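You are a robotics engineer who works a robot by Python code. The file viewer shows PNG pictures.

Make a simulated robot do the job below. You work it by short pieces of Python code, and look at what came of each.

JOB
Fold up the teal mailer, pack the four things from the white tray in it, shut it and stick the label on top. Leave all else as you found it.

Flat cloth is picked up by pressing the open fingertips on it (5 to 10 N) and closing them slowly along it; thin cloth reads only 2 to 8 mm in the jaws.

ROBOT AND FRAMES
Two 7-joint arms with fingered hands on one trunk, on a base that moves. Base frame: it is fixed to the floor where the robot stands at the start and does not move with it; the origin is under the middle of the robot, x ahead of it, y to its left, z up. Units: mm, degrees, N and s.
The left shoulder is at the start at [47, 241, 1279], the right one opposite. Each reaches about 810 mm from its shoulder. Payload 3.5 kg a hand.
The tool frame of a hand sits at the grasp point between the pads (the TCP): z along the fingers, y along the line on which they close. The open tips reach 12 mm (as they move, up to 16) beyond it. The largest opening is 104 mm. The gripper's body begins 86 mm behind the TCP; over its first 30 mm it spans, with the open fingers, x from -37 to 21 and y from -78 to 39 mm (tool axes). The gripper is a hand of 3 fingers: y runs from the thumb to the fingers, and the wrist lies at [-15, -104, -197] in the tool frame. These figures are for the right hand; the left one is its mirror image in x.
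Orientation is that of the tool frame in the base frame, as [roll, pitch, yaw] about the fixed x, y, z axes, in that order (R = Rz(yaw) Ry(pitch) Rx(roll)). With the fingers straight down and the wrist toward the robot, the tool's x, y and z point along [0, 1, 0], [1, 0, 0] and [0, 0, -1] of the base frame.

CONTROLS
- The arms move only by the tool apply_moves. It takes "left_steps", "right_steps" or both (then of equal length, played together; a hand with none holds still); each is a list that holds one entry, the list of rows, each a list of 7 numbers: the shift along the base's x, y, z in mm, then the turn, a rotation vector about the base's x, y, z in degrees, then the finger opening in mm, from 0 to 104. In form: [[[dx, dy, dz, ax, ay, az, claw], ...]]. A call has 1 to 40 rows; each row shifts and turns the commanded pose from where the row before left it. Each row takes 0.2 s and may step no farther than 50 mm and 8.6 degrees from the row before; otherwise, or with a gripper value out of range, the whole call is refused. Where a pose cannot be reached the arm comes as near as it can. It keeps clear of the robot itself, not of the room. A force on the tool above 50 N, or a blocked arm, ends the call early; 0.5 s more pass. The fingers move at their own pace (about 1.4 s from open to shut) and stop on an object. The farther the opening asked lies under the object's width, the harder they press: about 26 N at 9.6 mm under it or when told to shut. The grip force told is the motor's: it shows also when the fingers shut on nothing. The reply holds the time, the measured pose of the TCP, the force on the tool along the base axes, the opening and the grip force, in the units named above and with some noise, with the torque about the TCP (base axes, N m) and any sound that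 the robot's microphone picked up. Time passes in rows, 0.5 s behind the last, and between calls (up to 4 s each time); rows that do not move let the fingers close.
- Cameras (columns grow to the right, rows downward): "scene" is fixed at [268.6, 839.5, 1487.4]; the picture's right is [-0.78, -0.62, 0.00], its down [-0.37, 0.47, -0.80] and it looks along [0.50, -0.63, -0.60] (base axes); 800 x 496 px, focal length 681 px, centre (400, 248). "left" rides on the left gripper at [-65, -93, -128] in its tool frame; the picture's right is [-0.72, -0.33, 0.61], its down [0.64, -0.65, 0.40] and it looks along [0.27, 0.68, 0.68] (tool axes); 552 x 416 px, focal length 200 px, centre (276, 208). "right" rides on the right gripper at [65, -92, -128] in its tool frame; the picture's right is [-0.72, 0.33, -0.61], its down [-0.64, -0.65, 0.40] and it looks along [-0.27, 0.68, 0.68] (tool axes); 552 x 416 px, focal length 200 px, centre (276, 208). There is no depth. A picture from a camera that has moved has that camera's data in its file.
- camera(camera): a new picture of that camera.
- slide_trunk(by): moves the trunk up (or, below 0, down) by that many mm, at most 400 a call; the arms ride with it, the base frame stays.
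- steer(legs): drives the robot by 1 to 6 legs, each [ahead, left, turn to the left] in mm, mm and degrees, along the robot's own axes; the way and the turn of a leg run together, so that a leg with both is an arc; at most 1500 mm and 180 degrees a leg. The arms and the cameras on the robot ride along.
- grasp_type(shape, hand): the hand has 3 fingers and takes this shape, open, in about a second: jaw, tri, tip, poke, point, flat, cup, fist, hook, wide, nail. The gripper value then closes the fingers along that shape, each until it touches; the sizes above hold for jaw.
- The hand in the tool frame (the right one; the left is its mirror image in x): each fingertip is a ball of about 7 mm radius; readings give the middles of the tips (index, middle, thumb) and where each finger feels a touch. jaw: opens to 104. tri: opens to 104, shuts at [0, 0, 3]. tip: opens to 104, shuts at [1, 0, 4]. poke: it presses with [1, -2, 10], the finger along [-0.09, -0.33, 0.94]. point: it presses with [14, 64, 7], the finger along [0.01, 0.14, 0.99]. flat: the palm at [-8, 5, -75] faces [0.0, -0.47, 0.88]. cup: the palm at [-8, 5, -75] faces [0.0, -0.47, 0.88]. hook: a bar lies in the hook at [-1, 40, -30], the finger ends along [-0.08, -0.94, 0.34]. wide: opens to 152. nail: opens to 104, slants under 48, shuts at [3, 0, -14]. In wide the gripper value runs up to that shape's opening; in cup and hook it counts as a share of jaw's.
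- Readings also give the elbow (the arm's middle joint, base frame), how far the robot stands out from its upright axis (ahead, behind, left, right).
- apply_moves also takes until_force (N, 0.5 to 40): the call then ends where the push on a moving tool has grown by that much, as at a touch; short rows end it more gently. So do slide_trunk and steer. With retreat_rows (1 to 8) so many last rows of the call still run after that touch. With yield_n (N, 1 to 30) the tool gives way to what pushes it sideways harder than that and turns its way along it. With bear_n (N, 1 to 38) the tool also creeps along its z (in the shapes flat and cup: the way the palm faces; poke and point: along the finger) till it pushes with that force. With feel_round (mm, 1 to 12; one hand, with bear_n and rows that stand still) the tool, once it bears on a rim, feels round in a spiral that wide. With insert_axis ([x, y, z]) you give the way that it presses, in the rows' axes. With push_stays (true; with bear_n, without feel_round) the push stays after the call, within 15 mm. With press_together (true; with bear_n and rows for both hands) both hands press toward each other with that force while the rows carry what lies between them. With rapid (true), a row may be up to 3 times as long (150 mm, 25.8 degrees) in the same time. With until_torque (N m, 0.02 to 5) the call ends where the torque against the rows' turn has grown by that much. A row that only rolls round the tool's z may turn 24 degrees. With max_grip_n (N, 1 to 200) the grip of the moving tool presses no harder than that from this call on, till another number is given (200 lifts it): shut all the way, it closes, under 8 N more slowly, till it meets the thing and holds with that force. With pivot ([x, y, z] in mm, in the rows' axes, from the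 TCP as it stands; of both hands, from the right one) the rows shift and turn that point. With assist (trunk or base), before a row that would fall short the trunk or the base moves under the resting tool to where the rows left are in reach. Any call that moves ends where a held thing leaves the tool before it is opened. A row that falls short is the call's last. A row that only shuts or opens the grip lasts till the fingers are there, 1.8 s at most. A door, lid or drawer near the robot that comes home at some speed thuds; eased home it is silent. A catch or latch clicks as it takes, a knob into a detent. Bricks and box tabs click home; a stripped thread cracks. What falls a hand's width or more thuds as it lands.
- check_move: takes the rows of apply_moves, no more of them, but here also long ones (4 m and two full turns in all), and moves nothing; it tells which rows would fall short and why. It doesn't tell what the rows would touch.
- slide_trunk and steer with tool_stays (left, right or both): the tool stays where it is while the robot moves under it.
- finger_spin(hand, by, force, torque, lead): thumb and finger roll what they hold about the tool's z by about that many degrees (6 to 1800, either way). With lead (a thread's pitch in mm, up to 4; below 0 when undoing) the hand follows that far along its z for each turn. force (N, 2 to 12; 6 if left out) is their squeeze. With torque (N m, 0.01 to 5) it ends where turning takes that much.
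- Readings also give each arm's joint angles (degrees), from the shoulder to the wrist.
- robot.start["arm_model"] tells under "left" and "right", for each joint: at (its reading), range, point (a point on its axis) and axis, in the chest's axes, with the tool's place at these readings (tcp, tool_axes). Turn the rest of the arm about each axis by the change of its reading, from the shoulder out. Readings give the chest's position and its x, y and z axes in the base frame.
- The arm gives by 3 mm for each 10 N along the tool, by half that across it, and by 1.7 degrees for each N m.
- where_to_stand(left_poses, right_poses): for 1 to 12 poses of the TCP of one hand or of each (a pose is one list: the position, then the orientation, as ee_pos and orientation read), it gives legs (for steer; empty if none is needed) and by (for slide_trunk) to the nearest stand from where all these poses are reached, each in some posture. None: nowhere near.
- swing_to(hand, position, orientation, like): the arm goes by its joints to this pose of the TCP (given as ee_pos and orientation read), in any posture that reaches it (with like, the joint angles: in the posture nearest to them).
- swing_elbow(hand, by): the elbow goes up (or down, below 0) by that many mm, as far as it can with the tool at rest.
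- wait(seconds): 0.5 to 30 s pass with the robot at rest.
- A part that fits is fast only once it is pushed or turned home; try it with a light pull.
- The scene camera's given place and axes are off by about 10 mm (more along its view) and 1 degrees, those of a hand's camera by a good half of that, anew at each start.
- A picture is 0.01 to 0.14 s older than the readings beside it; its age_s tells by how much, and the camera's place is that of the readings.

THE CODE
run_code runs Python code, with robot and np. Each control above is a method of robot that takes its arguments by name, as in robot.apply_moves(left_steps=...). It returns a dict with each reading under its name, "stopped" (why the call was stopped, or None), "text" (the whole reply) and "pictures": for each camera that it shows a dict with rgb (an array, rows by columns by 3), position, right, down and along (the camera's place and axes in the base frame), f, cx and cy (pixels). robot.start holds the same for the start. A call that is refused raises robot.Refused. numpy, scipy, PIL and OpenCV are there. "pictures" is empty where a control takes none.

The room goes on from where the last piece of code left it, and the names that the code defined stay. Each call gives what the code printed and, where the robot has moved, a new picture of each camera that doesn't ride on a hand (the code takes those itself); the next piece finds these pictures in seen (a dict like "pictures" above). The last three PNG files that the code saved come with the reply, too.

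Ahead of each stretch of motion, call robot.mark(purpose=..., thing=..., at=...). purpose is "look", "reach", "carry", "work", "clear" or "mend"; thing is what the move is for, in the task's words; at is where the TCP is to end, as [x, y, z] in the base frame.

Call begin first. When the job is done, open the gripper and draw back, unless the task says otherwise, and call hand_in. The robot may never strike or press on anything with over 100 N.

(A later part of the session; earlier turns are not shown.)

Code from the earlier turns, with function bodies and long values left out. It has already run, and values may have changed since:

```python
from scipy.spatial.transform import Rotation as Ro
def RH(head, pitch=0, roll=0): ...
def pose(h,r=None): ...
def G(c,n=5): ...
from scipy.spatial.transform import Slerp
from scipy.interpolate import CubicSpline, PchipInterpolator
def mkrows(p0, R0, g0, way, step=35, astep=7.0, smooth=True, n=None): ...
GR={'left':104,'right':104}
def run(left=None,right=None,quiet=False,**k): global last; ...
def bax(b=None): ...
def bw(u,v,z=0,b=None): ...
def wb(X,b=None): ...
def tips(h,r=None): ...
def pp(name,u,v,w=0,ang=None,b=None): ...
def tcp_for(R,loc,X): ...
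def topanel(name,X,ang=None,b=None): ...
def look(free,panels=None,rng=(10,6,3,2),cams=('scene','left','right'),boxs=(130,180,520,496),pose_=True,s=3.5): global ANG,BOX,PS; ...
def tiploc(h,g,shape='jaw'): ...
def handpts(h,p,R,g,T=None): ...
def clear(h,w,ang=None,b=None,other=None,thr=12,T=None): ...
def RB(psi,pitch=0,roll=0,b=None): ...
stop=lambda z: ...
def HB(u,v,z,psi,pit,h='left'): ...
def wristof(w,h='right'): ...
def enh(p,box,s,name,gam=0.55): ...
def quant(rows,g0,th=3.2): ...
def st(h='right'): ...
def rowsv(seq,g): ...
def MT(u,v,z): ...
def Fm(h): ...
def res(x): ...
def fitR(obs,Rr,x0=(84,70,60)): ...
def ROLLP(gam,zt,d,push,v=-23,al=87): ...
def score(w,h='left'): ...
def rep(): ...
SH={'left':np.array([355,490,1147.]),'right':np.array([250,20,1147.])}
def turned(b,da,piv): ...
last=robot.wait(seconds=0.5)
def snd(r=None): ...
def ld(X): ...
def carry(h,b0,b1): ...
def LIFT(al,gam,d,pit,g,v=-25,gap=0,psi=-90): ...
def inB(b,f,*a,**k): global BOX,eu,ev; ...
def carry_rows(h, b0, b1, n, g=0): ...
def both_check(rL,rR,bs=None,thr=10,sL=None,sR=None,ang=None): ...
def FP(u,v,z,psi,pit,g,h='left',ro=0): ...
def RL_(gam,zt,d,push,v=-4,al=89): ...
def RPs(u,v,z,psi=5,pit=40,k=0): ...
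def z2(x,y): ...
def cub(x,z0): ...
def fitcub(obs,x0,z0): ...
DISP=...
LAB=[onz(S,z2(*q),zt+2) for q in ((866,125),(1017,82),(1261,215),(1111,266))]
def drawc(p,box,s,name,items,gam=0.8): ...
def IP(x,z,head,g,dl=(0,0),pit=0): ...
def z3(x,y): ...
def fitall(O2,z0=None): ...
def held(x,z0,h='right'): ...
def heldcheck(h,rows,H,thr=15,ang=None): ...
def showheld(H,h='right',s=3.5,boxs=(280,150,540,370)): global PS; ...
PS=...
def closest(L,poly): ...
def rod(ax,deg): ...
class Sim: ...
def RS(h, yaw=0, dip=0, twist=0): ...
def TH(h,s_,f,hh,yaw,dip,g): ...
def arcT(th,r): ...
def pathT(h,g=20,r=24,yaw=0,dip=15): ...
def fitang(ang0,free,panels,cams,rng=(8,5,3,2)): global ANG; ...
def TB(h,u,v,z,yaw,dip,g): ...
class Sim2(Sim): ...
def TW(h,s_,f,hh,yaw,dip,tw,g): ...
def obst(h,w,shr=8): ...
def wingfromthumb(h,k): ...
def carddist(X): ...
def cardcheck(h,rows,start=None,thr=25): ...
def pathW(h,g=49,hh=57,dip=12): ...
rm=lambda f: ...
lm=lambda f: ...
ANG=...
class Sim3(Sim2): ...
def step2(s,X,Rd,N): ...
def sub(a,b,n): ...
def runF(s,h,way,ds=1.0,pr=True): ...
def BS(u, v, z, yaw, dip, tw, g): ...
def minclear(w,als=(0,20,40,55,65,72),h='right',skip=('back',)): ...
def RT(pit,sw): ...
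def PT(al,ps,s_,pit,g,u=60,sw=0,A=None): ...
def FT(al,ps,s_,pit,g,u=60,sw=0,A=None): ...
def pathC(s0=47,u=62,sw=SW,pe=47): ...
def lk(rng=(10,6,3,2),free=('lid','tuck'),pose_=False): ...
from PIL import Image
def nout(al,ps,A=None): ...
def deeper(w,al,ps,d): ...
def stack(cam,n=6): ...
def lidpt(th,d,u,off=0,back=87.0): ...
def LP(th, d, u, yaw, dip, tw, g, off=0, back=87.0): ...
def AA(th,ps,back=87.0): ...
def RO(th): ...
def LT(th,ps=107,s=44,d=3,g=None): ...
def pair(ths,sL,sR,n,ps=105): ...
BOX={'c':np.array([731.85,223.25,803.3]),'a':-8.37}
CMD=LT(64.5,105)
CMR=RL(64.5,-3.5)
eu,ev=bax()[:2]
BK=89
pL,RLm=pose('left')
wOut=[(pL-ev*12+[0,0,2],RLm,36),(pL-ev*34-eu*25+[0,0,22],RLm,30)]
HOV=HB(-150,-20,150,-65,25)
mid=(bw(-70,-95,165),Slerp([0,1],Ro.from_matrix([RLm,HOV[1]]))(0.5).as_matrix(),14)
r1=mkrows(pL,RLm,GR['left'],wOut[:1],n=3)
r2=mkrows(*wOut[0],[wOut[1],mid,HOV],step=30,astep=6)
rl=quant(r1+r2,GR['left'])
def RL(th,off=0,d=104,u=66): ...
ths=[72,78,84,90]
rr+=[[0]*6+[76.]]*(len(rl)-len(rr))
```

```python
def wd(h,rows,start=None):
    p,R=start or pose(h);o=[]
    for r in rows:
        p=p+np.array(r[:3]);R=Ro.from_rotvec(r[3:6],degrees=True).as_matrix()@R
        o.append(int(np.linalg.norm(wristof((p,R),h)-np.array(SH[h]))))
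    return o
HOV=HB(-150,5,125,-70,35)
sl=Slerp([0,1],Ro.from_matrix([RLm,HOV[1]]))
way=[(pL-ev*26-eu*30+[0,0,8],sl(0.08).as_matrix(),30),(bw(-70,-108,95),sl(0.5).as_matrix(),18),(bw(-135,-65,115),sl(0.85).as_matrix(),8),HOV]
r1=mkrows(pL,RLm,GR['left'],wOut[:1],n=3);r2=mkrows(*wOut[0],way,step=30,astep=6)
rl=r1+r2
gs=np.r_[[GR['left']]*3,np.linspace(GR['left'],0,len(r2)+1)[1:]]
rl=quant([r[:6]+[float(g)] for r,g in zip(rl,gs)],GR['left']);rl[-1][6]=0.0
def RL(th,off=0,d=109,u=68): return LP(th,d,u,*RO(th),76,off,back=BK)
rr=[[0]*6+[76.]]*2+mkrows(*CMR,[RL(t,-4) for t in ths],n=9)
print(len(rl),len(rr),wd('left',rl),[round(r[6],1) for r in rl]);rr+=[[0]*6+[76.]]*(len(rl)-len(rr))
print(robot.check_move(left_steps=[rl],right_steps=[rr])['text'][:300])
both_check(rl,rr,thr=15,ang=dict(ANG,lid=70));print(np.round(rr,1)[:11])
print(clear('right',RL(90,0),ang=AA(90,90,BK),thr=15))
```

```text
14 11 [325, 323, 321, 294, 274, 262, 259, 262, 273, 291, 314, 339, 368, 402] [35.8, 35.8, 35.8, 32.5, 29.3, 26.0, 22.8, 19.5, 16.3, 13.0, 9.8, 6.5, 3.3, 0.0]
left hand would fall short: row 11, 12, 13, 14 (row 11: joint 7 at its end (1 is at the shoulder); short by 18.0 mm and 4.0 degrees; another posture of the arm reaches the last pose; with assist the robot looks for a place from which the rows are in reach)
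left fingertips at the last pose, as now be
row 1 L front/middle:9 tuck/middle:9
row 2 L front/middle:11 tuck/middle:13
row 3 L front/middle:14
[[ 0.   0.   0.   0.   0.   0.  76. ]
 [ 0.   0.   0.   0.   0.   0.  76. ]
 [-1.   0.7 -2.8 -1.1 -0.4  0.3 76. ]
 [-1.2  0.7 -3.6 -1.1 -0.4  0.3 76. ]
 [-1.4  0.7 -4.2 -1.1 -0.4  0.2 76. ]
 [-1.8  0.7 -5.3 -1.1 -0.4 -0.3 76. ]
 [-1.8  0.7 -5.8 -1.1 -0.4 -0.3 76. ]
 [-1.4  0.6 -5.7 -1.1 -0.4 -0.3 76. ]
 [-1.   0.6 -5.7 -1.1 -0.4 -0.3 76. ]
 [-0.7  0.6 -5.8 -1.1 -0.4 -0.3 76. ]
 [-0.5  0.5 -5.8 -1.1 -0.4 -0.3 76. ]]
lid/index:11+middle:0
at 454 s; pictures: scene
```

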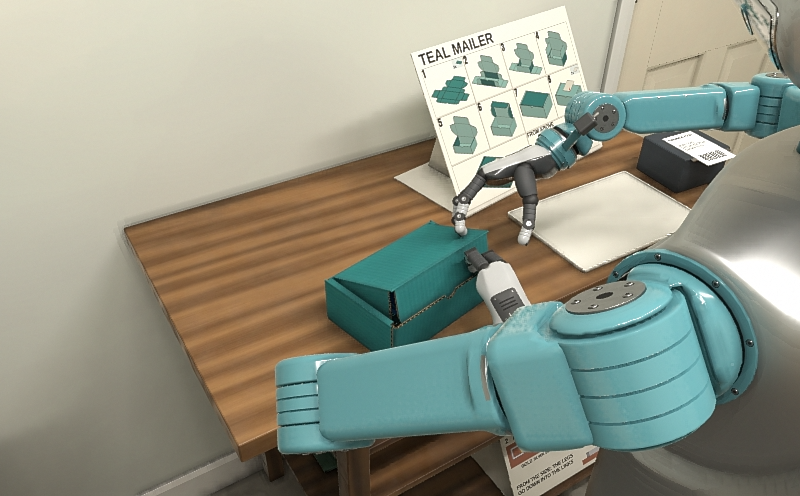

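```python
def HBr(u,v,z,psi,pit,ro,h='left'):
    R=RB(psi,pit,ro);return (tcp_for(R,tiploc(h,0)[2],bw(u,v,z)),R,0)
print(Ro.from_matrix(RB(0,0).T@RLm).as_euler('zyx',degrees=True).round(0),'z',[round(float(np.dot(RLm[:,2],e)),2) for e in (eu,ev,[0,0,1])],'y',[round(float(np.dot(RLm[:,1],e)),2) for e in (eu,ev,[0,0,1])])
res={}
for psi in (-25,-45,-65,-90):
  for pit in (10,25,40):
    for ro in (-20,0,20):
        H=HBr(-140,0,125,psi,pit,ro);P=HBr(5,42,82,psi,pit,ro);P2=HBr(5,42,110,psi,pit,ro);P3=HBr(5,-30,82,psi,pit,ro)
        sl=Slerp([0,1],Ro.from_matrix([RLm,H[1]]))
        way=[wOut[0],(pL-ev*26-eu*30+[0,0,8],sl(0.08).as_matrix(),30),(bw(-70,-108,95),sl(0.5).as_matrix(),18),(bw(-130,-65,115),sl(0.85).as_matrix(),8),H,P2,P]
        rows=mkrows(pL,RLm,30,way,step=40,astep=8)
        t=robot.check_move(left_steps=[rows])['text'].split('\n')[0]
        res[(psi,pit,ro)]=t;print(psi,pit,ro,len(rows),round(Ro.from_matrix(H[1]@RLm.T).magnitude()*57.3),t[:110])
```

```text
[  1. -31. -51.] z [0.52, 0.67, -0.54] y [0.01, 0.62, 0.79]
-25 10 -20 12 45 left hand would fall short: row 3, 4, 5, 6, 7 (row 3: joint 4 at its end (1 is at the shoulder); short by 20.0
-25 10 0 13 49 left hand would fall short: row 3, 4, 5, 6, 7, 8, 9 (row 3: joint 4 at its end (1 is at the shoulder); short b
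-25 10 20 14 59 left hand would fall short: row 3, 4, 5, 6, 7, 8, 9, 10 (row 3: joint 4 at its end (1 is at the shoulder); sho
-25 25 -20 12 31 left hand would fall short: row 4, 5, 6 (row 4: joint 4 at its end (1 is at the shoulder); short by 38.0 mm an
-25 25 0 12 35 left hand would fall short: row 3, 4, 5, 6, 7, 8 (row 3: joint 4 at its end (1 is at the shoulder); short by 8
-25 25 20 13 49 left hand would fall short: row 4, 5, 6, 7, 8, 9 (row 4: joint 4 at its end (1 is at the shoulder); short by 3
-25 40 -20 12 16 every row is in reach
-25 40 0 12 24 left hand would fall short: row 4, 5, 6 (row 4: joint 4 at its end (1 is at the shoulder); short by 14.0 mm an
-25 40 20 12 41 left hand would fall short: row 4, 5, 6 (row 4: joint 4 at its end (1 is at the shoulder); short by 20.0 mm an
-45 10 -20 13 55 left hand would fall short: row 4, 5 (row 4: joint 4 at its end (1 is at the shoulder); short by 33.0 mm and 8
-45 10 0 13 55 left hand would fall short: row 3, 4, 5, 6, 7 (row 3: joint 4 at its end (1 is at the shoulder); short by 11.0
-45 10 20 14 61 left hand would fall short: row 3, 4, 5, 6, 7, 8, 9, 10 (row 3: joint 4 at its end (1 is at the shoulder); sho
-45 25 -20 12 41 every row is in reach
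-45 25 0 12 42 left hand would fall short: row 4, 5 (row 4: joint 4 at its end (1 is at the shoulder); short by 35.0 mm and 7
-45 25 20 13 52 left hand would fall short: row 4, 5, 6, 7 (row 4: joint 4 at its end (1 is at the shoulder); short by 27.0 mm
-45 40 -20 12 29 every row is in reach
-45 40 0 12 32 every row is in reach
-45 40 20 12 45 every row is in reach
-65 10 -20 15 69 every row is in reach
-65 10 0 14 66 left hand would fall short: row 4 (row 4: joint 4 at its end (1 is at the shoulder); short by 9.0 mm and 3.0 d
-65 10 20 15 69 left hand would fall short: row 4, 5, 6, 7, 8, 9 (row 4: joint 4 at its end (1 is at the shoulder); short by 1
-65 25 -20 13 57 every row is in reach
-65 25 0 13 56 every row is in reach
-65 25 20 14 61 every row is in reach
-65 40 -20 12 47 every row is in reach
-65 40 0 12 48 left hand would fall short: row 6, 7, 8, 9, 10, 11, 12 (row 6: joint 7 at its end (1 is at the shoulder); shor
-65 40 20 13 56 every row is in reach
-90 10 -20 16 89 every row is in reach
-90 10 0 16 85 every row is in reach
-90 10 20 16 84 every row is in reach
-90 25 -20 15 79 every row is in reach
-90 25 0 15 77 left hand would fall short: row 7, 8, 9, 10, 11, 12, 13, 14, 15 (row 7: joint 7 at its end (1 is at the should
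-90 25 20 15 78 left hand would fall short: row 8, 9, 10, 11, 12, 13, 14, 15 (row 8: joint 7 at its end (1 is at the shoulder)
-90 40 -20 15 71 left hand would fall short: row 6, 7, 8, 9, 10, 11, 12, 13, 14, 15 (row 6: joint 7 at its end (1 is at the sho
-90 40 0 15 70 left hand would fall short: row 7, 8, 9, 10, 11, 12, 13, 14, 15 (row 7: joint 3, 7 at its end (1 is at the sho
-90 40 20 15 75 left hand would fall short: row 8, 9, 10, 11, 12, 13, 14, 15 (row 8: joint 3, 7 at its end (1 is at the should
at 454 s; pictures: scene
```

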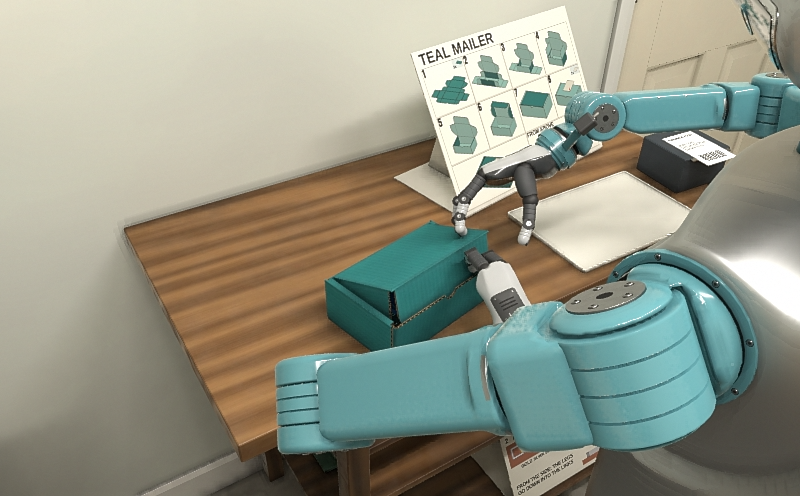

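```python
LO=(-50,25,-20)
HOV=HBr(-140,15,122,*LO)
sl=Slerp([0,1],Ro.from_matrix([RLm,HOV[1]]))
way=[(pL-ev*26-eu*30+[0,0,8],sl(0.08).as_matrix(),30),(bw(-70,-106,95),sl(0.5).as_matrix(),18),(bw(-132,-62,113),sl(0.85).as_matrix(),8),HOV]
r1=mkrows(pL,RLm,GR['left'],wOut[:1],n=3);r2=mkrows(*wOut[0],way,n=10)
gs=np.r_[[GR['left']]*3,np.linspace(GR['left'],0,len(r2)+1)[1:]]
rl=[r[:6]+[float(g)] for r,g in zip(r1+r2,gs)]
rr=[[0]*6+[76.]]*2+mkrows(*CMR,[RL(t,-4) for t in ths],n=11)
t=robot.check_move(left_steps=[rl],right_steps=[rr])['text'];print(t[:200],wd('left',rl),np.abs(np.array(rl)[:,:3]).max())
both_check(rl,rr,thr=15,ang=dict(ANG,lid=80))
if t.startswith('every'):
    robot.mark(purpose='work',thing='lid of the teal mailer',at=[float(x) for x in RL(90,-4)[0]])
    run(left=rl,right=rr,max_grip_n=10,quiet=True);print(last['stopped'],snd());CMR=RL(90,-4)
    st('left');st('right')
    ANG.update(lid=90,tuck=92)
    look(['lid'],panels=['lid','front','oR','oL','sL','sR'],rng=(6,4,3,2),pose_=True,boxs=(300,180,540,380),s=5);eu,ev=bax()[:2]
    enh(PS['scene'],(310,200,520,380),6,'l.png',0.7)
```

```text
every row is in reach
left fingertips at the last pose, as now bent (base frame): [[789.0, 337.0, 938.0], [803.0, 345.0, 933.0], [763.0, 376.0, 916.0]]
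right fingertips at the last pose, as now bent ( [325, 323, 321, 291, 265, 248, 242, 248, 267, 296, 323, 354, 390] 32.57857754925362
row 1 L front/middle:9 lid/middle:13 tuck/middle:9
row 2 L front/middle:11 tuck/middle:13
row 3 L front/middle:14
row 8 L lid/middle:15 tuck/middle:14
row 9 L lid/middle:11 wL/middle:14
None []
[array([-129.4,   19.3,  125.1]), array([-139.3,   31.2,  120.2]), array([-140.4,   15.5,  120.5])] None grip 4.1 [[-5.6, 4.0, 5.2], [10.7, 4.4, 4.5], [0.0, -7.1, 3.2]] F [-0.7 -0.5 -0.3]
[array([ 53.8, -45.7,  87.9]), array([ 68.3, -41.6,  77.8]), array([  92. , -129.1,   90.3])] [None, [-15.3, 43.6, 11.2], None] grip 0.0 [[6.8, 45.2, 4.2], [-11.3, 44.2, 3.0], [1.3, -46.4, 3.4]] F [-0.1  1.4  2.9]
edgefit [742.2 223.1 803.3] -6.37 {'lid': np.float64(95.9)} n [179, 159, 174] med 0.81
at 457 s; pictures: scene, a.png, r.png, l.png
```

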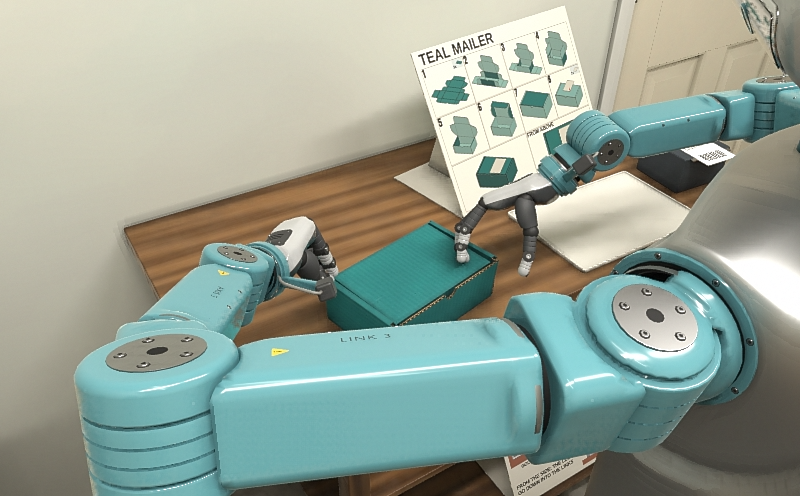

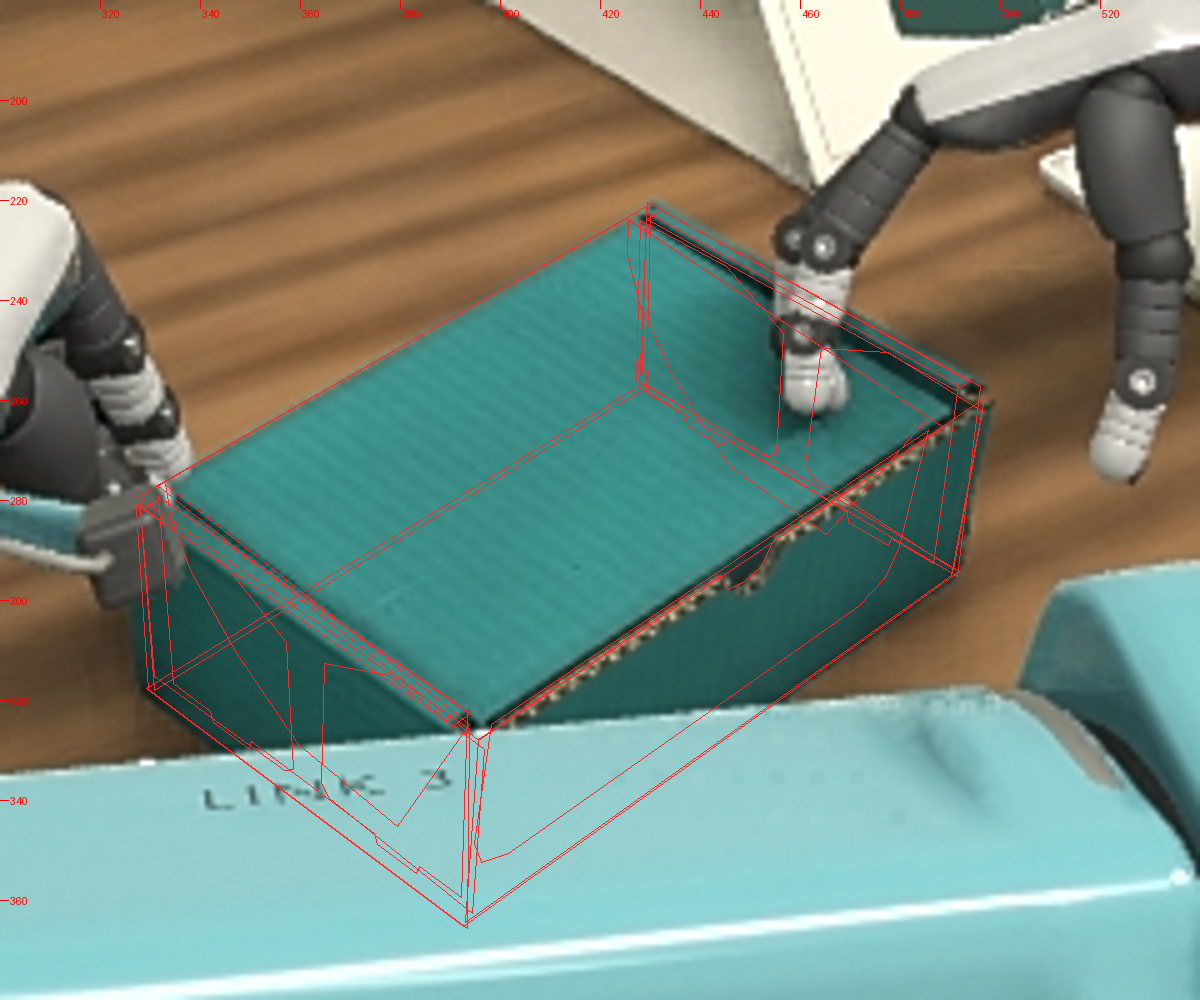

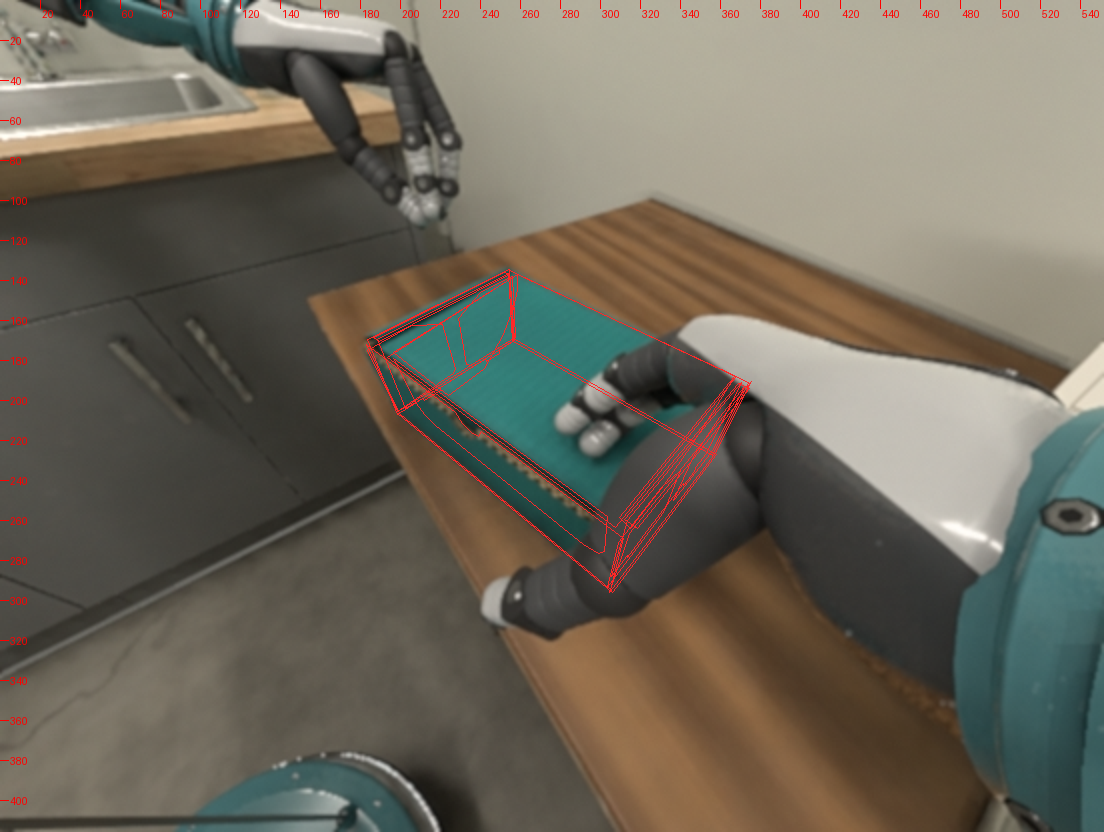

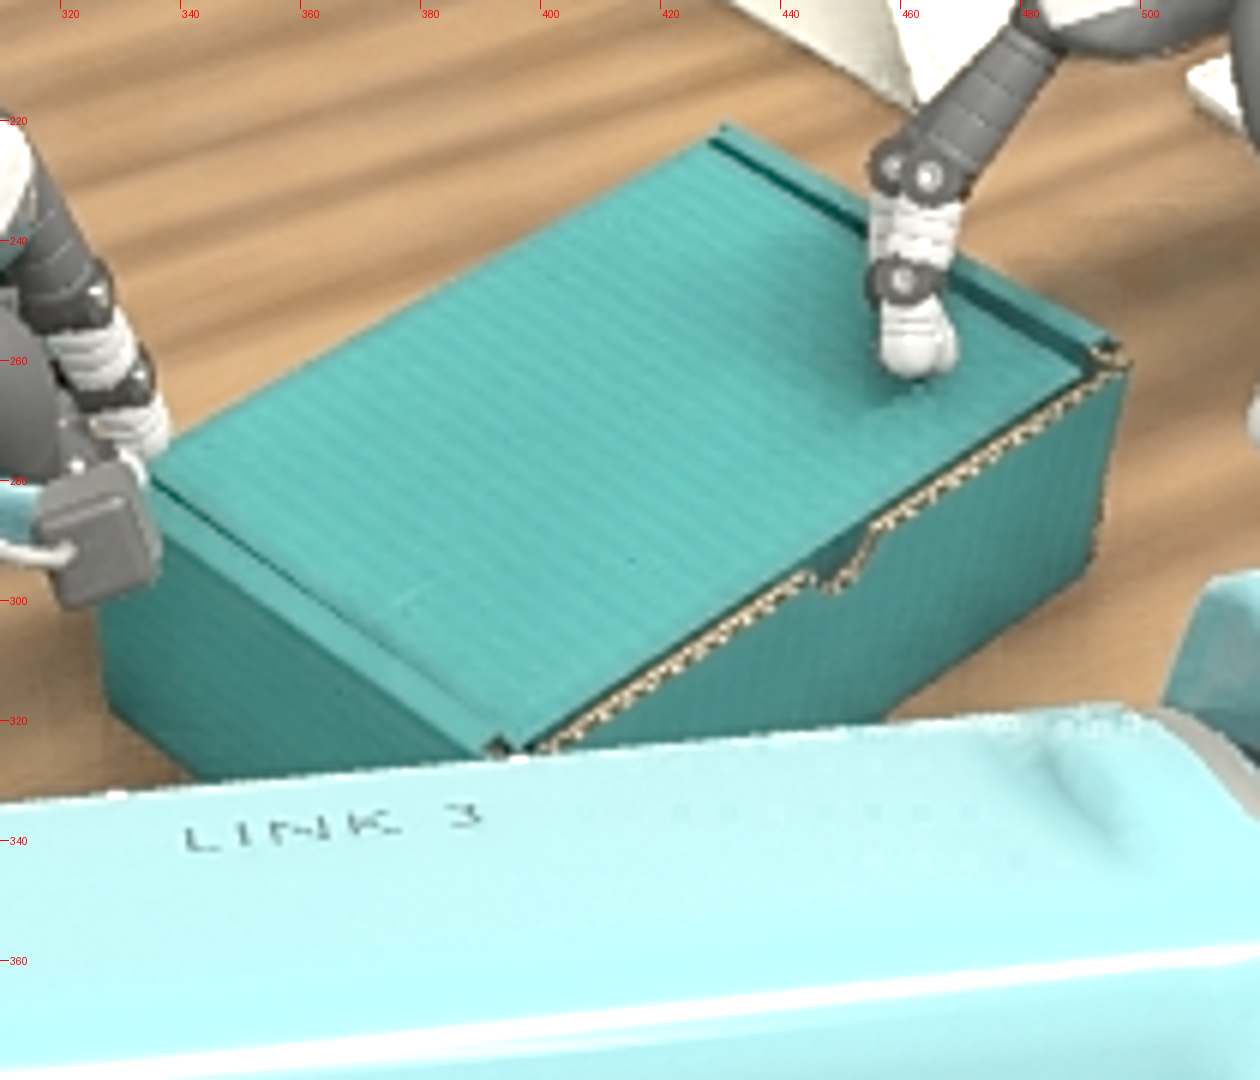

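```python
print(LAB,DISP)
LA=np.array([[621,-410,873],[590,-483,873],[484,-434,873],[513,-362,873.]])
ne=(LA[2]+LA[3])/2;fe=(LA[0]+LA[1])/2;hd=np.degrees(np.arctan2(*(fe-ne)[[1,0]]));e1=(fe-ne)/np.linalg.norm(fe-ne);print(ne,hd)
pR,RR_=pose('right')
def LG(back,up=0,off=0,pit=72,g=34): return (ne+e1*(14-back)+[0,0,up],RH(hd+off,pit),g)
for off in (0,15,30):
  for pit in (60,72):
    g0=LG(75,15,off,pit);sl=Slerp([0,1],Ro.from_matrix([RR_,g0[1]]))
    way=[(pR+[0,0,30],RR_,76),(np.array([610,40,950.]),sl(0.22).as_matrix(),66),(np.array([500,-200,945.]),sl(0.68).as_matrix(),48),g0,LG(0,0,off,pit),LG(40,70,off,pit)]
    PLc=(bw(20,-42,104),RB(off,pit),0)
    s2=Slerp([0,1],Ro.from_matrix([g0[1],PLc[1]]))
    way+=[(np.array([600,-100,960.]),s2(0.6).as_matrix(),0),(bw(20,-42,140),PLc[1],0),PLc,(bw(20,-85,104),PLc[1],0)]
    rows=mkrows(pR,RR_,76,way,n=40)
    t=robot.check_move(right_steps=[rows])['text'].split('\n')[0]
    print(off,pit,round(Ro.from_matrix(g0[1]@RR_.T).magnitude()*57.3),min(wd('right',rows)),max(wd('right',rows)),t[:260])
```

```text
[array([ 621.02136907, -410.23373711,  872.6954047 ]), array([ 589.89307967, -482.53810818,  872.6954047 ]), array([ 483.97480929, -434.17444043,  872.6954047 ]), array([ 513.22448198, -361.68236269,  872.6954047 ])] [ 579.67669142 -434.18156742  -23.1278428   105.79367139  118.03879637   69.8954047 ]
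[ 498.5 -398.   873. ] -24.383409773526527
0 60 90 214 434 right hand would fall short: row 6, 7, 8, 9, 10, 11, 12, 26, 27, 28 (row 6: joint 4 at its end (1 is at the shoulder); short by 12.0 mm and 2.0 degrees; the last pose is in reach with the trunk moved by 50.0 mm; with assist the robot looks for a place from whi
0 72 100 211 465 right hand would fall short: row 6, 7, 8, 9, 10, 11, 12 (row 6: joint 4 at its end (1 is at the shoulder); short by 25.0 mm and 5.0 degrees; another posture of the arm reaches the last pose; with assist the robot looks for a place from which the rows are in re
15 60 82 238 479 every row is in reach
15 72 92 234 507 right hand would fall short: row 26, 27, 28, 29, 30, 31, 32, 33, 34, 35, 36, 37, 38, 39 (row 26: joint 2, 3 at its end (1 is at the shoulder); short by 22.0 mm and 1.0 degrees; another posture of the arm reaches the last pose; with assist the robot looks for a
30 60 76 259 529 right hand would fall short: row 28, 29, 30, 31, 32, 33, 34, 35, 36, 37, 38, 39 (row 28: joint 2, 3 at its end (1 is at the shoulder); short by 26.0 mm and 1.0 degrees; another posture of the arm reaches the last pose; with assist the robot looks for a place f
30 72 86 257 553 right hand would fall short: row 18, 27, 28, 29, 30, 31, 32, 33, 34, 35, 36, 37, 38, 39 (row 18: joint 1, 3 at its end (1 is at the shoulder); short by 32.0 mm and 0.0 degrees; another posture of the arm reaches the last pose; with assist the robot looks for a
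at 457 s; pictures: scene
```

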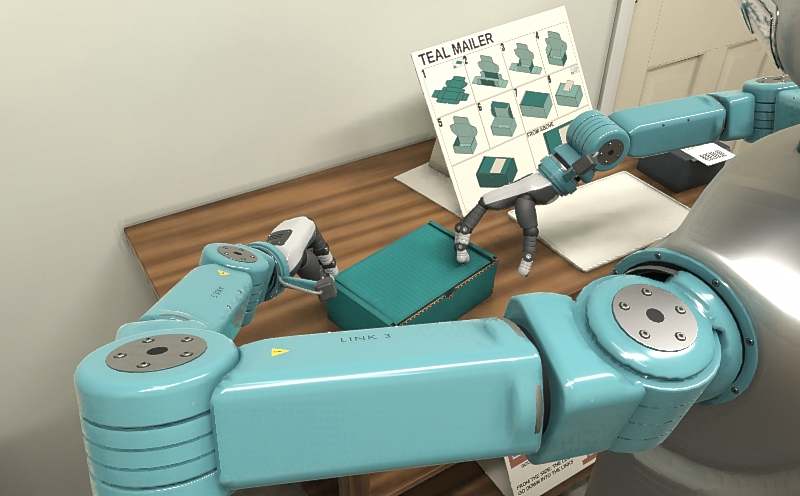

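```python
def outway(off,pit):
    g0=LG(65,12,off,pit);sl=Slerp([0,1],Ro.from_matrix([RR_,g0[1]]))
    return [(pR+[0,0,26]+eu*4,RR_,76),(np.array([640,30,935.]),sl(0.18).as_matrix(),68),(np.array([590,-170,935.]),sl(0.5).as_matrix(),54),(np.array([490,-315,905.]),sl(0.85).as_matrix(),40),g0]
for off,pit in [(0,72),(6,72),(0,66),(8,66),(15,66),(0,78)]:
    way=outway(off,pit);g0=way[-1]
    PLc=(bw(20,-42,104),RB(off,pit),0)
    s2=Slerp([0,1],Ro.from_matrix([g0[1],PLc[1]]))
    way+=[LG(0,0,off,pit),LG(20,70,off,pit),(np.array([620,-200,950.]),s2(0.3).as_matrix(),0),(np.array([690,20,950.]),s2(0.7).as_matrix(),0),(bw(20,-42,140),PLc[1],0),PLc,(bw(20,-85,104),PLc[1],0)]
    rows=mkrows(pR,RR_,76,way,n=40)
    t=robot.check_move(right_steps=[rows])['text'].split('\n')[0]
    print(off,pit,min(wd('right',rows)),max(wd('right',rows)),t[:200])
```

```text
0 72 283 468 right hand would fall short: row 18, 24, 25, 26, 27, 28, 29, 30, 31, 32, 33, 34, 35, 36, 37, 38, 39 (row 18: joint 2, 3 at its end (1 is at the shoulder); short by 36.0 mm and 0.0 degrees; another pos
6 72 290 484 right hand would fall short: row 24, 25, 26, 27, 28, 29, 30, 31, 32, 33, 34, 35, 36, 37, 38, 39 (row 24: joint 2, 3 at its end (1 is at the shoulder); short by 29.0 mm and 0.0 degrees; another posture
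0 66 286 452 right hand would fall short: row 24, 25, 26, 27, 28, 29, 30, 31, 32, 33, 34, 35, 36, 37, 38, 39 (row 24: joint 2, 3 at its end (1 is at the shoulder); short by 24.0 mm and 0.0 degrees; another posture
8 66 295 474 right hand would fall short: row 25, 26, 27, 28, 29, 30, 31, 32, 33, 34, 35, 36, 37, 38, 39 (row 25: joint 2, 3 at its end (1 is at the shoulder); short by 45.0 mm and 1.0 degrees; another posture of 
15 66 303 495 every row is in reach
0 78 281 484 right hand would fall short: row 17 (row 17: joint 3, 7 at its end (1 is at the shoulder); short by 27.0 mm and 5.0 degrees; another posture of the arm reaches the last pose; with assist the robot loo
at 457 s; pictures: scene
```

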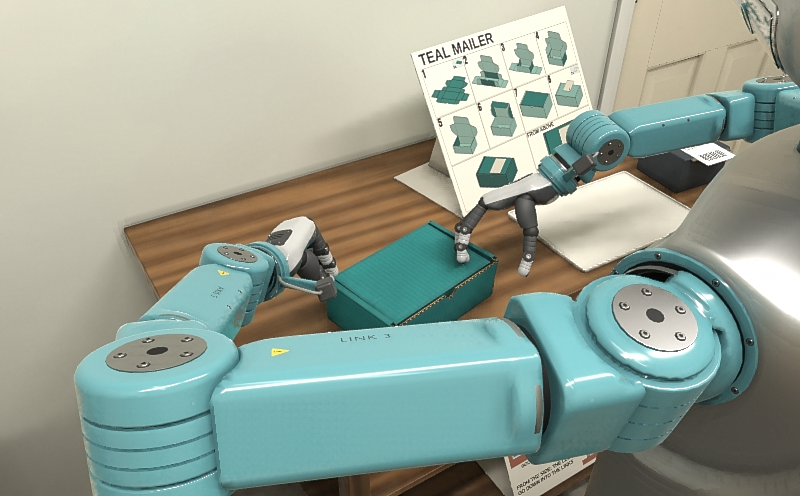

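```python
from scipy.optimize import least_squares
AM=robot.start['arm_model']
def fk(h,q,L=None):
    L=L or last;m=AM[h];C=np.array(L['chest axes']).T;c0=np.array(L['chest position'])
    Rt=np.eye(3);t=np.zeros(3);pts=[]
    for i in range(7):
        a=np.array(m['axis'][i]);pt=np.array(m['point'][i]);pts.append(Rt@pt+t)
        Ri=Ro.from_rotvec(a/np.linalg.norm(a)*(q[i]-m['at'][i]),degrees=True).as_matrix()
        t=Rt@(pt-Ri@pt)+t;Rt=Rt@Ri
    p=Rt@np.array(m['tcp'])+t;R=Rt@np.array(m['tool_axes']).T
    return C@p+c0,C@R,np.array(pts)@C.T+c0
print([k for k in last if 'chest' in k or 'joint' in k])
qR=np.array(last['right_joint angles']);print(qR,AM['right']['range'])
p,R,pts=fk('right',qR);print(p.round(1),pR.round(1),Ro.from_matrix(R@RR_.T).magnitude()*57.3,pts[3].round(0),last['right_elbow'])
def ik(h,w,q0,j3):
    def f(x):
        q=np.r_[x[:2],j3,x[2:]];p,R,_=fk(h,q)
        return np.r_[p-w[0],Ro.from_matrix(R@w[1].T).as_rotvec(degrees=True)*4]
    r=least_squares(f,np.r_[q0[:2],q0[3:]]);q=np.r_[r.x[:2],j3,r.x[2:]];return q,r.cost
for off,pit in [(0,72),(15,66),(15,72)]:
  for nm,w in [('pre',LG(65,12,off,pit)),('grip',LG(0,0,off,pit)),('place',(bw(20,-42,104),RB(off,pit),0))]:
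    print(off,pit,nm)
    for j3 in (-110,-80,-50,-20,10):
        q,c=ik('right',w,np.array([50,20,j3,90,100,-50,0.]),j3)
        print('    ',q.round(0),round(c,1),fk('right',q)[2][3].round(0))
```

```text
['left_joint angles', 'right_joint angles', "left joints allow a turn about the tool's z of", "right joints allow a turn about the tool's z of", 'chest position', 'chest axes']
[ 78.5  45.2 -84.5 115.7  70.4 -39.1  57.3] [[-66.0, 170.0], [-23.0, 147.0], [-147.0, 147.0], [2.0, 144.0], [-164.0, 164.0], [-115.0, 115.0], [-172.0, 172.0]]
[649.5 156.  892. ] [649.4 156.7 892.9] 0.03387896964295249 [ 418. -217. 1064.] [415.5, -215.0, 1064.7]
0 72 pre
     [  43.   90. -110.   94.  101.   97.   -6.] 0.0 [ 188. -275. 1119.]
     [ 13.  90. -80.  94. 101.  97.  -6.] 0.0 [ 188. -275. 1119.]
     [-17.  90. -50.  94. 101.  97.  -6.] 0.0 [ 188. -275. 1119.]
     [-47.  90. -20.  93. 101.  97.  -6.] 0.0 [ 188. -275. 1119.]
     [-57.  71.  10.  93.  82.  76.  -6.] 0.0 [ 110. -241. 1084.]
0 72 grip
     [  51.   83. -110.   84.  103.   89.   -4.] 0.0 [ 215. -276. 1095.]
     [ 24.  84. -80.  84. 100.  86.  -4.] 0.0 [ 202. -273. 1089.]
     [ -2.  82. -50.  84.  96.  82.  -5.] 0.0 [ 188. -269. 1082.]
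     [-24.  76. -20.  84.  88.  74.  -5.] 0.0 [ 162. -258. 1065.]
     [-28.  55.  10.  84.  61.  52.   2.] 0.0 [ 113. -205.  998.]
0 72 place
     [  61.    9. -110.  102.  119.  102.  -80.] 0.0 [468. -50. 951.]
     [ 34.  11. -80. 102.  97.  74. -89.] 0.0 [364. -38. 873.]
     [  6.  -2. -50. 102.  69.  42. -85.] 0.0 [255.  50. 846.]
     [ -18.  -35.  -20.  102.  146.  -25. -186.] 0.0 [203. 217. 921.]
     [ -23.  -72.   10.  102.   93.  -61. -158.] 0.0 [ 283.  305. 1049.]
15 66 pre
     [  45.   93. -110.   85.   85.   89.    9.] 0.0 [ 180. -274. 1133.]
     [ 13.  93. -80.  85.  87.  91.   9.] 0.0 [ 187. -276. 1135.]
     [-20.  94. -50.  85.  90.  93.   9.] 0.0 [ 196. -277. 1136.]
     [-65. 105. -20.  85. 103. 106.  10.] 0.0 [ 253. -282. 1139.]
     [-67.  82.  10.  82.  77.  83.  11.] 29.8 [ 153. -265. 1111.]
15 66 grip
     [  52.   86. -110.   74.   86.   81.   13.] 0.0 [ 208. -276. 1104.]
     [ 25.  86. -80.  74.  84.  79.  14.] 0.0 [ 200. -275. 1100.]
     [ -2.  85. -50.  74.  80.  77.  14.] 0.0 [ 190. -272. 1095.]
     [-25.  81. -20.  74.  73.  71.  15.] 0.0 [ 172. -265. 1083.]
     [-30.  63.  10.  74.  44.  55.  26.] 0.0 [ 127. -229. 1027.]
15 66 place
     [  66.   20. -110.  112.  122.   85.  -75.] 0.0 [ 463. -107.  975.]
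     [ 38.  22. -80. 112. 109.  60. -88.] 0.0 [367. -96. 894.]
     [ 11.  10. -50. 112.  97.  30. -98.] 0.0 [265. -13. 847.]
     [ -13.  -25.  -20.  112.   88.  -16. -116.] 0.0 [201. 172. 889.]
     [ -18.  -68.   10.  112.   70.  -61. -130.] 0.0 [ 280.  298. 1029.]
15 72 pre
     [  42.   88. -110.   80.   88.   97.    9.] 0.0 [ 193. -275. 1111.]
     [ 13.  88. -80.  80.  87.  96.   9.] 0.0 [ 189. -274. 1111.]
     [-16.  88. -50.  80.  86.  95.  10.] 0.0 [ 184. -273. 1109.]
     [-42.  86. -20.  80.  83.  93.  10.] 0.0 [ 173. -270. 1106.]
     [-49.  68.  10.  80.  60.  74.  16.] 0.0 [ 109. -236. 1067.]
15 72 grip
     [  49.   81. -110.   68.   90.   90.   14.] 0.0 [ 222. -274. 1083.]
     [ 25.  81. -80.  68.  84.  86.  14.] 0.0 [ 207. -271. 1077.]
     [  1.  79. -50.  68.  77.  81.  15.] 0.0 [ 190. -266. 1067.]
     [-17.  73. -20.  68.  65.  73.  18.] 0.0 [ 165. -253. 1047.]
     [-21.  56.  10.  68.  34.  59.  31.] 0.0 [ 134. -212.  991.]
15 72 place
     [  63.   19. -110.  108.  114.   86.  -72.] 0.0 [ 455. -102.  963.]
     [ 37.  21. -80. 108.  98.  60. -80.] 0.0 [361. -91. 889.]
     [ 11.  10. -50. 108.  77.  30. -78.] 0.0 [264. -12. 846.]
     [ -11.  -22.  -20.  108.  121.  -19. -146.] 0.0 [203. 156. 880.]
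     [ -15.  -61.   10.  108.   82.  -60. -133.] 0.0 [267. 283. 998.]
at 457 s; pictures: none, as the robot has not moved
```

```python
OFF,PIT=0,72
up=(pR+[0,0,34]+eu*10,RR_,76)
q0,_=ik('right',up,qR,qR[2]);PRE=LG(70,10,OFF,PIT,40)
for j3 in (-70,-45,-20):
    q1,c=ik('right',PRE,np.array([10,75,j3,90,95,85,0.]),j3);print(q0.round(0),q1.round(0),round(c,2))
    for f in np.linspace(0,1,9):
        p,R,pts=fk('right',q0+(q1-q0)*f);X,Rd,N=handpts('right',p,R,76)
        print('   ',p.round(0),'low',round((X[:,2]-Rd).min()),'card',round((carddist(X)-Rd).min()),'elbow',pts[3].round(0),clear('right',(p,R,76),thr=20))
SL=G('left',4);Image.fromarray(SL['rgb'].astype(np.uint8)).resize((1104,832),Image.LANCZOS).save('l.png')
enh(G('scene',4),(620,100,780,220),7,'a.png',0.7)
```

```text
[ 84.  47. -84. 118.  76. -41.  57.] [  2.  90. -70.  94. 100.  98.  -6.] 0.0
    [648. 147. 927.] low 907 card 221 elbow [ 415. -225. 1088.] 
    [663. 129. 911.] low 895 card 187 elbow [ 380. -238. 1060.] sR/middle:19
    [678.  87. 890.] low 874 card 147 elbow [ 342. -248. 1042.] 
    [682.  21. 863.] low 842 card 110 elbow [ 303. -255. 1034.] 
    [668. -62. 836.] low 810 card 102 elbow [ 266. -261. 1037.] table/thumb:9
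    [ 631. -153.  817.] low 785 card 124 elbow [ 234. -265. 1048.] table/palm:14+thumb:-8+thumbP:8+wrist:9
    [ 577. -242.  816.] low 776 card 172 elbow [ 209. -269. 1068.] table/palm:19+thumb:-9+thumbP:0
    [ 512. -318.  838.] low 786 card 238 elbow [ 194. -272. 1092.] table/thumb:-7+thumbP:14
    [ 447. -375.  883.] low 800 card 310 elbow [ 188. -275. 1118.] 
[ 84.  47. -84. 118.  76. -41.  57.] [-23.  90. -45.  94. 100.  98.  -6.] 0.0
    [648. 147. 927.] low 907 card 221 elbow [ 415. -225. 1088.] 
    [664. 130. 912.] low 897 card 187 elbow [ 376. -237. 1051.] 
    [679.  83. 890.] low 874 card 143 elbow [ 331. -246. 1029.] 
    [680.  10. 860.] low 840 card 107 elbow [ 286. -252. 1020.] 
    [659. -79. 830.] low 805 card 105 elbow [ 246. -257. 1026.] table/thumb:4
    [ 617. -173.  811.] low 780 card 136 elbow [ 213. -261. 1043.] table/middle:18+palm:8+thumb:-8+thumbP:2+wrist:10
    [ 559. -259.  813.] low 774 card 187 elbow [ 192. -266. 1066.] table/thumb:-9+thumbP:-2
    [ 499. -329.  839.] low 787 card 249 elbow [ 183. -270. 1093.] table/thumb:-7+thumbP:16
    [ 447. -375.  883.] low 800 card 310 elbow [ 187. -274. 1118.] 
[ 84.  47. -84. 118.  76. -41.  57.] [-89. 128. -20.  94. 149. 132.  19.] 0.0
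    [648. 147. 927.] low 907 card 221 elbow [ 415. -225. 1088.] 
    [652. 106. 893.] low 871 card 166 elbow [ 343. -246. 1039.] eFR/index:16+middle:11 oR/index:11+middle:8 sR/index:11+middle:9 iR/index:15+middle:14
    [646.   5. 842.] low 817 card 128 elbow [ 268. -259. 1033.] table/middle:16
    [ 601. -131.  790.] low 766 card 152 elbow [ 212. -268. 1061.] table/index:-8+indexP:-6+middle:-8+middleP:-9+palm:-7+thumb:-8+thumbP:3+wrist:19
    [ 524. -268.  774.] low 758 card 215 elbow [ 192. -274. 1109.] table/index:-8+indexP:-7+middle:-8+middleP:-9+palm:-6+thumb:-10+thumbP:-9
    [ 457. -374.  805.] low 780 card 270 elbow [ 210. -280. 1153.] table/index:16+middle:4+thumb:-7
    [ 431. -429.  856.] low 818 card 306 elbow [ 257. -281. 1171.] table/thumb:17
    [ 440. -427.  888.] low 839 card 310 elbow [ 315. -275. 1151.] 
    [ 447. -375.  883.] low 800 card 310 elbow [ 361. -256. 1094.]
at 457 s; pictures: l.png, a.png
```

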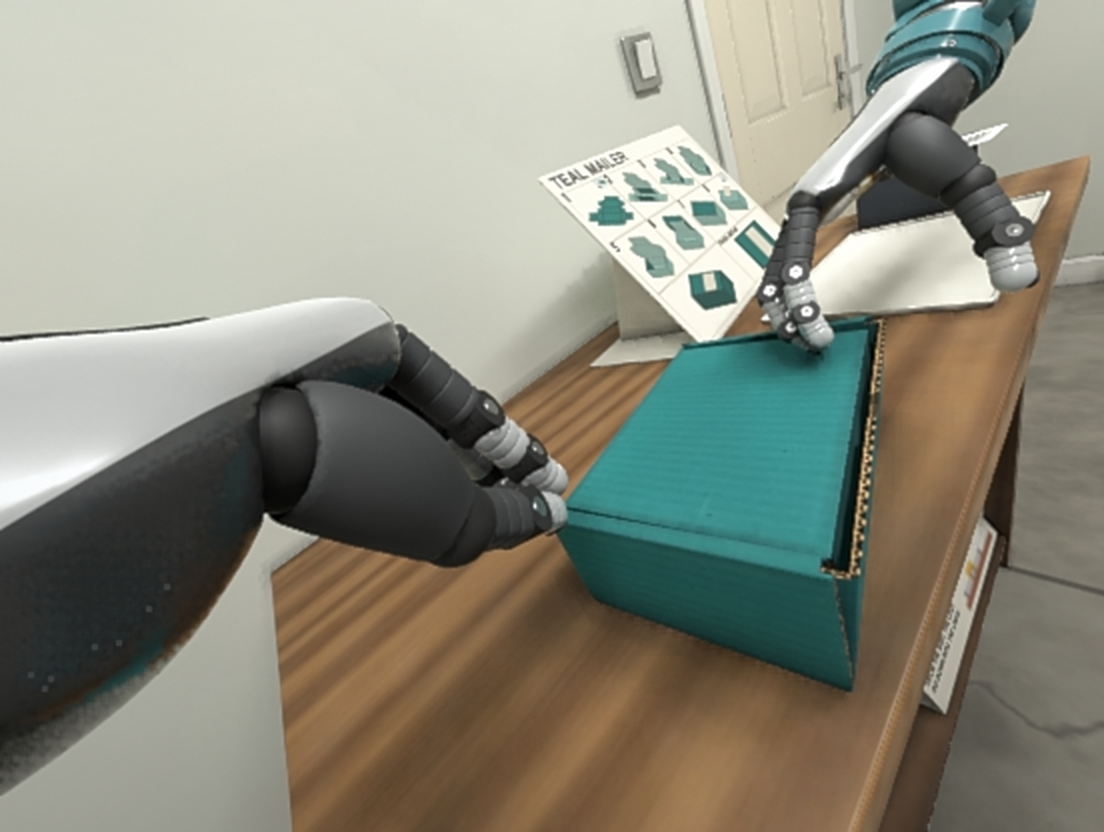

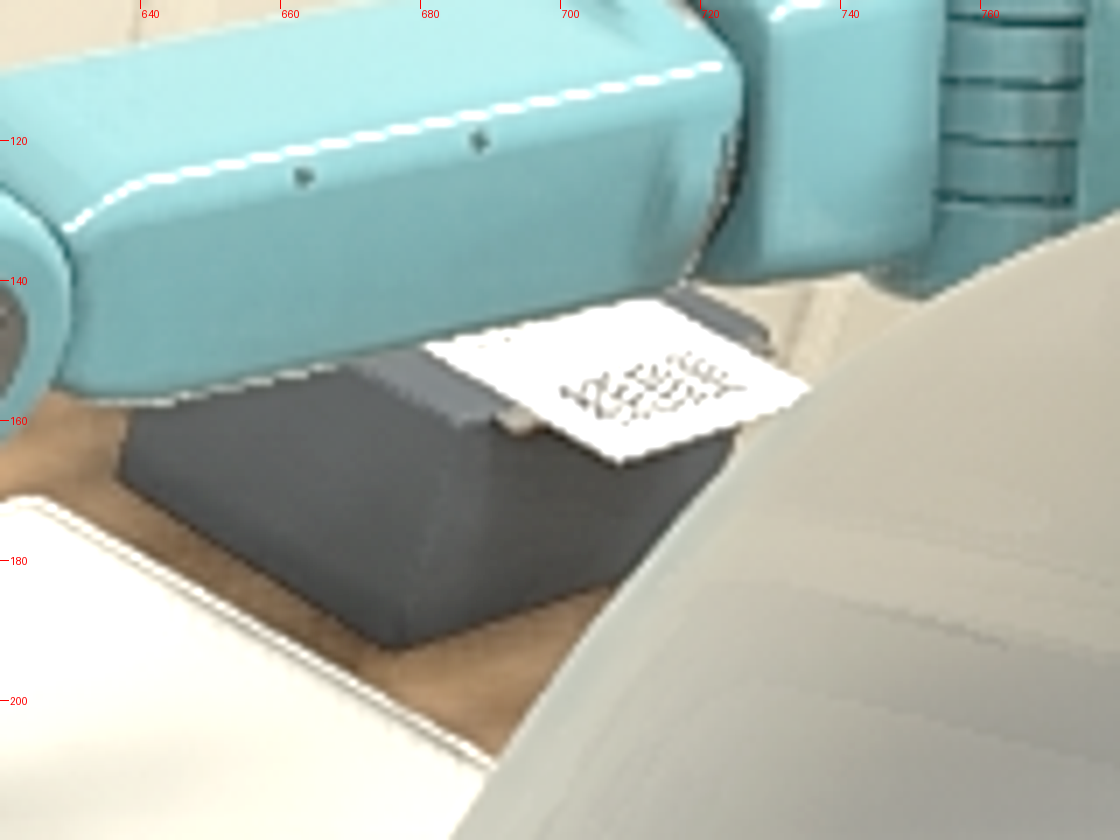

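```python
def qat(P,wr,elbz,q0):
    def f(x):
        p,R,pts=fk('right',np.r_[x,wr]);return np.r_[p-P,(pts[3][2]-elbz)*0.3]
    r=least_squares(f,q0[:4]);return np.r_[r.x,wr],r.cost
def jway(qs,ts,n):
    Q=PchipInterpolator(ts,np.array(qs))(np.linspace(ts[0],ts[-1],n+1))[1:];return [fk('right',q)[:2] for q in Q],Q
q1,c=ik('right',PRE,np.array([10,75,-50,90,95,85,0.]),-50)
g0=LG(70,10,OFF,PIT,34)
for name,way in [('cart',[(pR+[0,0,26]+eu*4,RR_,76),(np.array([640,30,935.]),0.18,68),(np.array([590,-170,935.]),0.5,54),(np.array([490,-315,905.]),0.85,40),g0]),
                 ('cart2',[(pR+[0,0,26]+eu*4,RR_,76),(np.array([640,30,935.]),0.25,68),(np.array([580,-170,930.]),0.62,54),(np.array([490,-315,900.]),0.92,40),g0])]:
    sl=Slerp([0,1],Ro.from_matrix([RR_,g0[1]]));way=[(w[0],sl(w[1]).as_matrix() if np.isscalar(w[1]) else w[1],w[2]) for w in way]
    rows=mkrows(pR,RR_,76,way,step=42,astep=7.5);p,R=pR,RR_;q=qR.copy();print(name,len(rows))
    for r in rows:
        p=p+np.array(r[:3]);R=Ro.from_rotvec(r[3:6],degrees=True).as_matrix()@R
        qq=q.copy()
        def f(x):
            a,b,_=fk('right',x);return np.r_[a-p,Ro.from_matrix(b@R.T).as_rotvec(degrees=True)*4,(x-qq)*0.05]
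        q=least_squares(f,q).x;print('   ',q.round(0),fk('right',q)[2][3].round(0))
    PLc=(bw(20,-42,104),RB(OFF,PIT),0);s2=Slerp([0,1],Ro.from_matrix([g0[1],PLc[1]]))
    w2=[LG(0,0,OFF,PIT),LG(20,60,OFF,PIT),(np.array([590,-200,945.]),s2(0.3).as_matrix(),0),(np.array([670,20,945.]),s2(0.7).as_matrix(),0),(bw(20,-42,135),PLc[1],0),PLc]
    print(robot.check_move(right_steps=[rows+mkrows(*g0,w2,n=40-len(rows))])['text'].split('\n')[0][:300])
```

```text
cart 16
    [ 82.  47. -83. 119.  71. -42.  60.] [ 413. -225. 1079.]
    [ 81.  54. -82. 124.  65. -42.  62.] [ 385. -243. 1087.]
    [ 81.  63. -81. 127.  63. -39.  60.] [ 344. -263. 1098.]
    [ 79.  71. -81. 130.  59. -36.  59.] [ 305. -274. 1107.]
    [ 77.  78. -81. 132.  53. -31.  60.] [ 268. -280. 1116.]
    [ 75.  85. -81. 133.  44. -25.  64.] [ 232. -281. 1128.]
    [ 74.  92. -84. 133.  30. -19.  73.] [ 199. -278. 1142.]
    [ 83.  98. -96. 132.   8. -15.  90.] [ 169. -272. 1148.]
    [ 100.  104. -115.  131.   -9.  -12.  100.] [ 137. -261. 1135.]
    [ 118.  113. -131.  130.  -19.   -9.  100.] [ 101. -239. 1100.]
    [ 128.  124. -139.  127.  -25.   -4.   96.] [  69. -205. 1055.]
    [ 136.  137. -141.  123.  -30.    4.   90.] [  50. -160. 1007.]
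    [ 143.  148. -140.  118.  -31.   13.   83.] [  50. -114.  963.]
    [ 150.  157. -137.  111.  -31.   23.   76.] [ 65. -79. 928.]
    [ 157.  162. -133.  103.  -29.   32.   69.] [ 89. -58. 902.]
    [ 163.  165. -129.   94.  -27.   42.   62.] [116. -50. 884.]
right hand would fall short: row 17, 24, 25, 26, 27, 28, 29, 30, 31, 32, 33, 34, 35, 36, 37, 38, 39, 40 (row 17: joint 2, 3 at its end (1 is at the shoulder); short by 37.0 mm and 0.0 degrees; another posture of the arm reaches the last pose; with assist the robot looks for a place from which the ro
cart2 15
    [ 81.  48. -82. 120.  69. -42.  61.] [ 412. -225. 1079.]
    [ 80.  54. -81. 126.  59. -44.  67.] [ 386. -242. 1083.]
    [ 78.  62. -79. 131.  52. -42.  69.] [ 347. -260. 1090.]
    [ 75.  70. -78. 134.  43. -40.  72.] [ 307. -272. 1097.]
    [ 71.  77. -77. 137.  31. -36.  77.] [ 270. -279. 1106.]
    [ 67.  85. -78. 139.  14. -32.  87.] [ 232. -281. 1121.]
    [ 65.  92. -82. 139.  -8. -30. 104.] [ 199. -278. 1139.]
    [ 66.  97. -89. 138. -33. -31. 122.] [ 174. -273. 1154.]
    [ 66. 101. -96. 136. -53. -36. 138.] [ 156. -267. 1162.]
    [  64.  103. -102.  132.  -68.  -44.  148.] [ 147. -264. 1166.]
    [  62.  103. -107.  127.  -77.  -55.  155.] [ 146. -263. 1166.]
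    [  61.  101. -112.  120.  -83.  -68.  159.] [ 151. -266. 1159.]
    [  59.   97. -116.  112.  -84.  -80.  163.] [ 163. -270. 1147.]
    [  57.   94. -120.  103.  -83.  -90.  168.] [ 174. -273. 1135.]
    [  54.   90. -122.   94.  -79.  -98.  174.] [ 188. -275. 1119.]
right hand would fall short: row 15 (row 15: joint 7 at its end (1 is at the shoulder); short by 11.0 mm and 1.0 degrees; another posture of the arm reaches the last pose; with assist the robot looks for a place from which the rows are in reach)
at 457 s; pictures: scene
```

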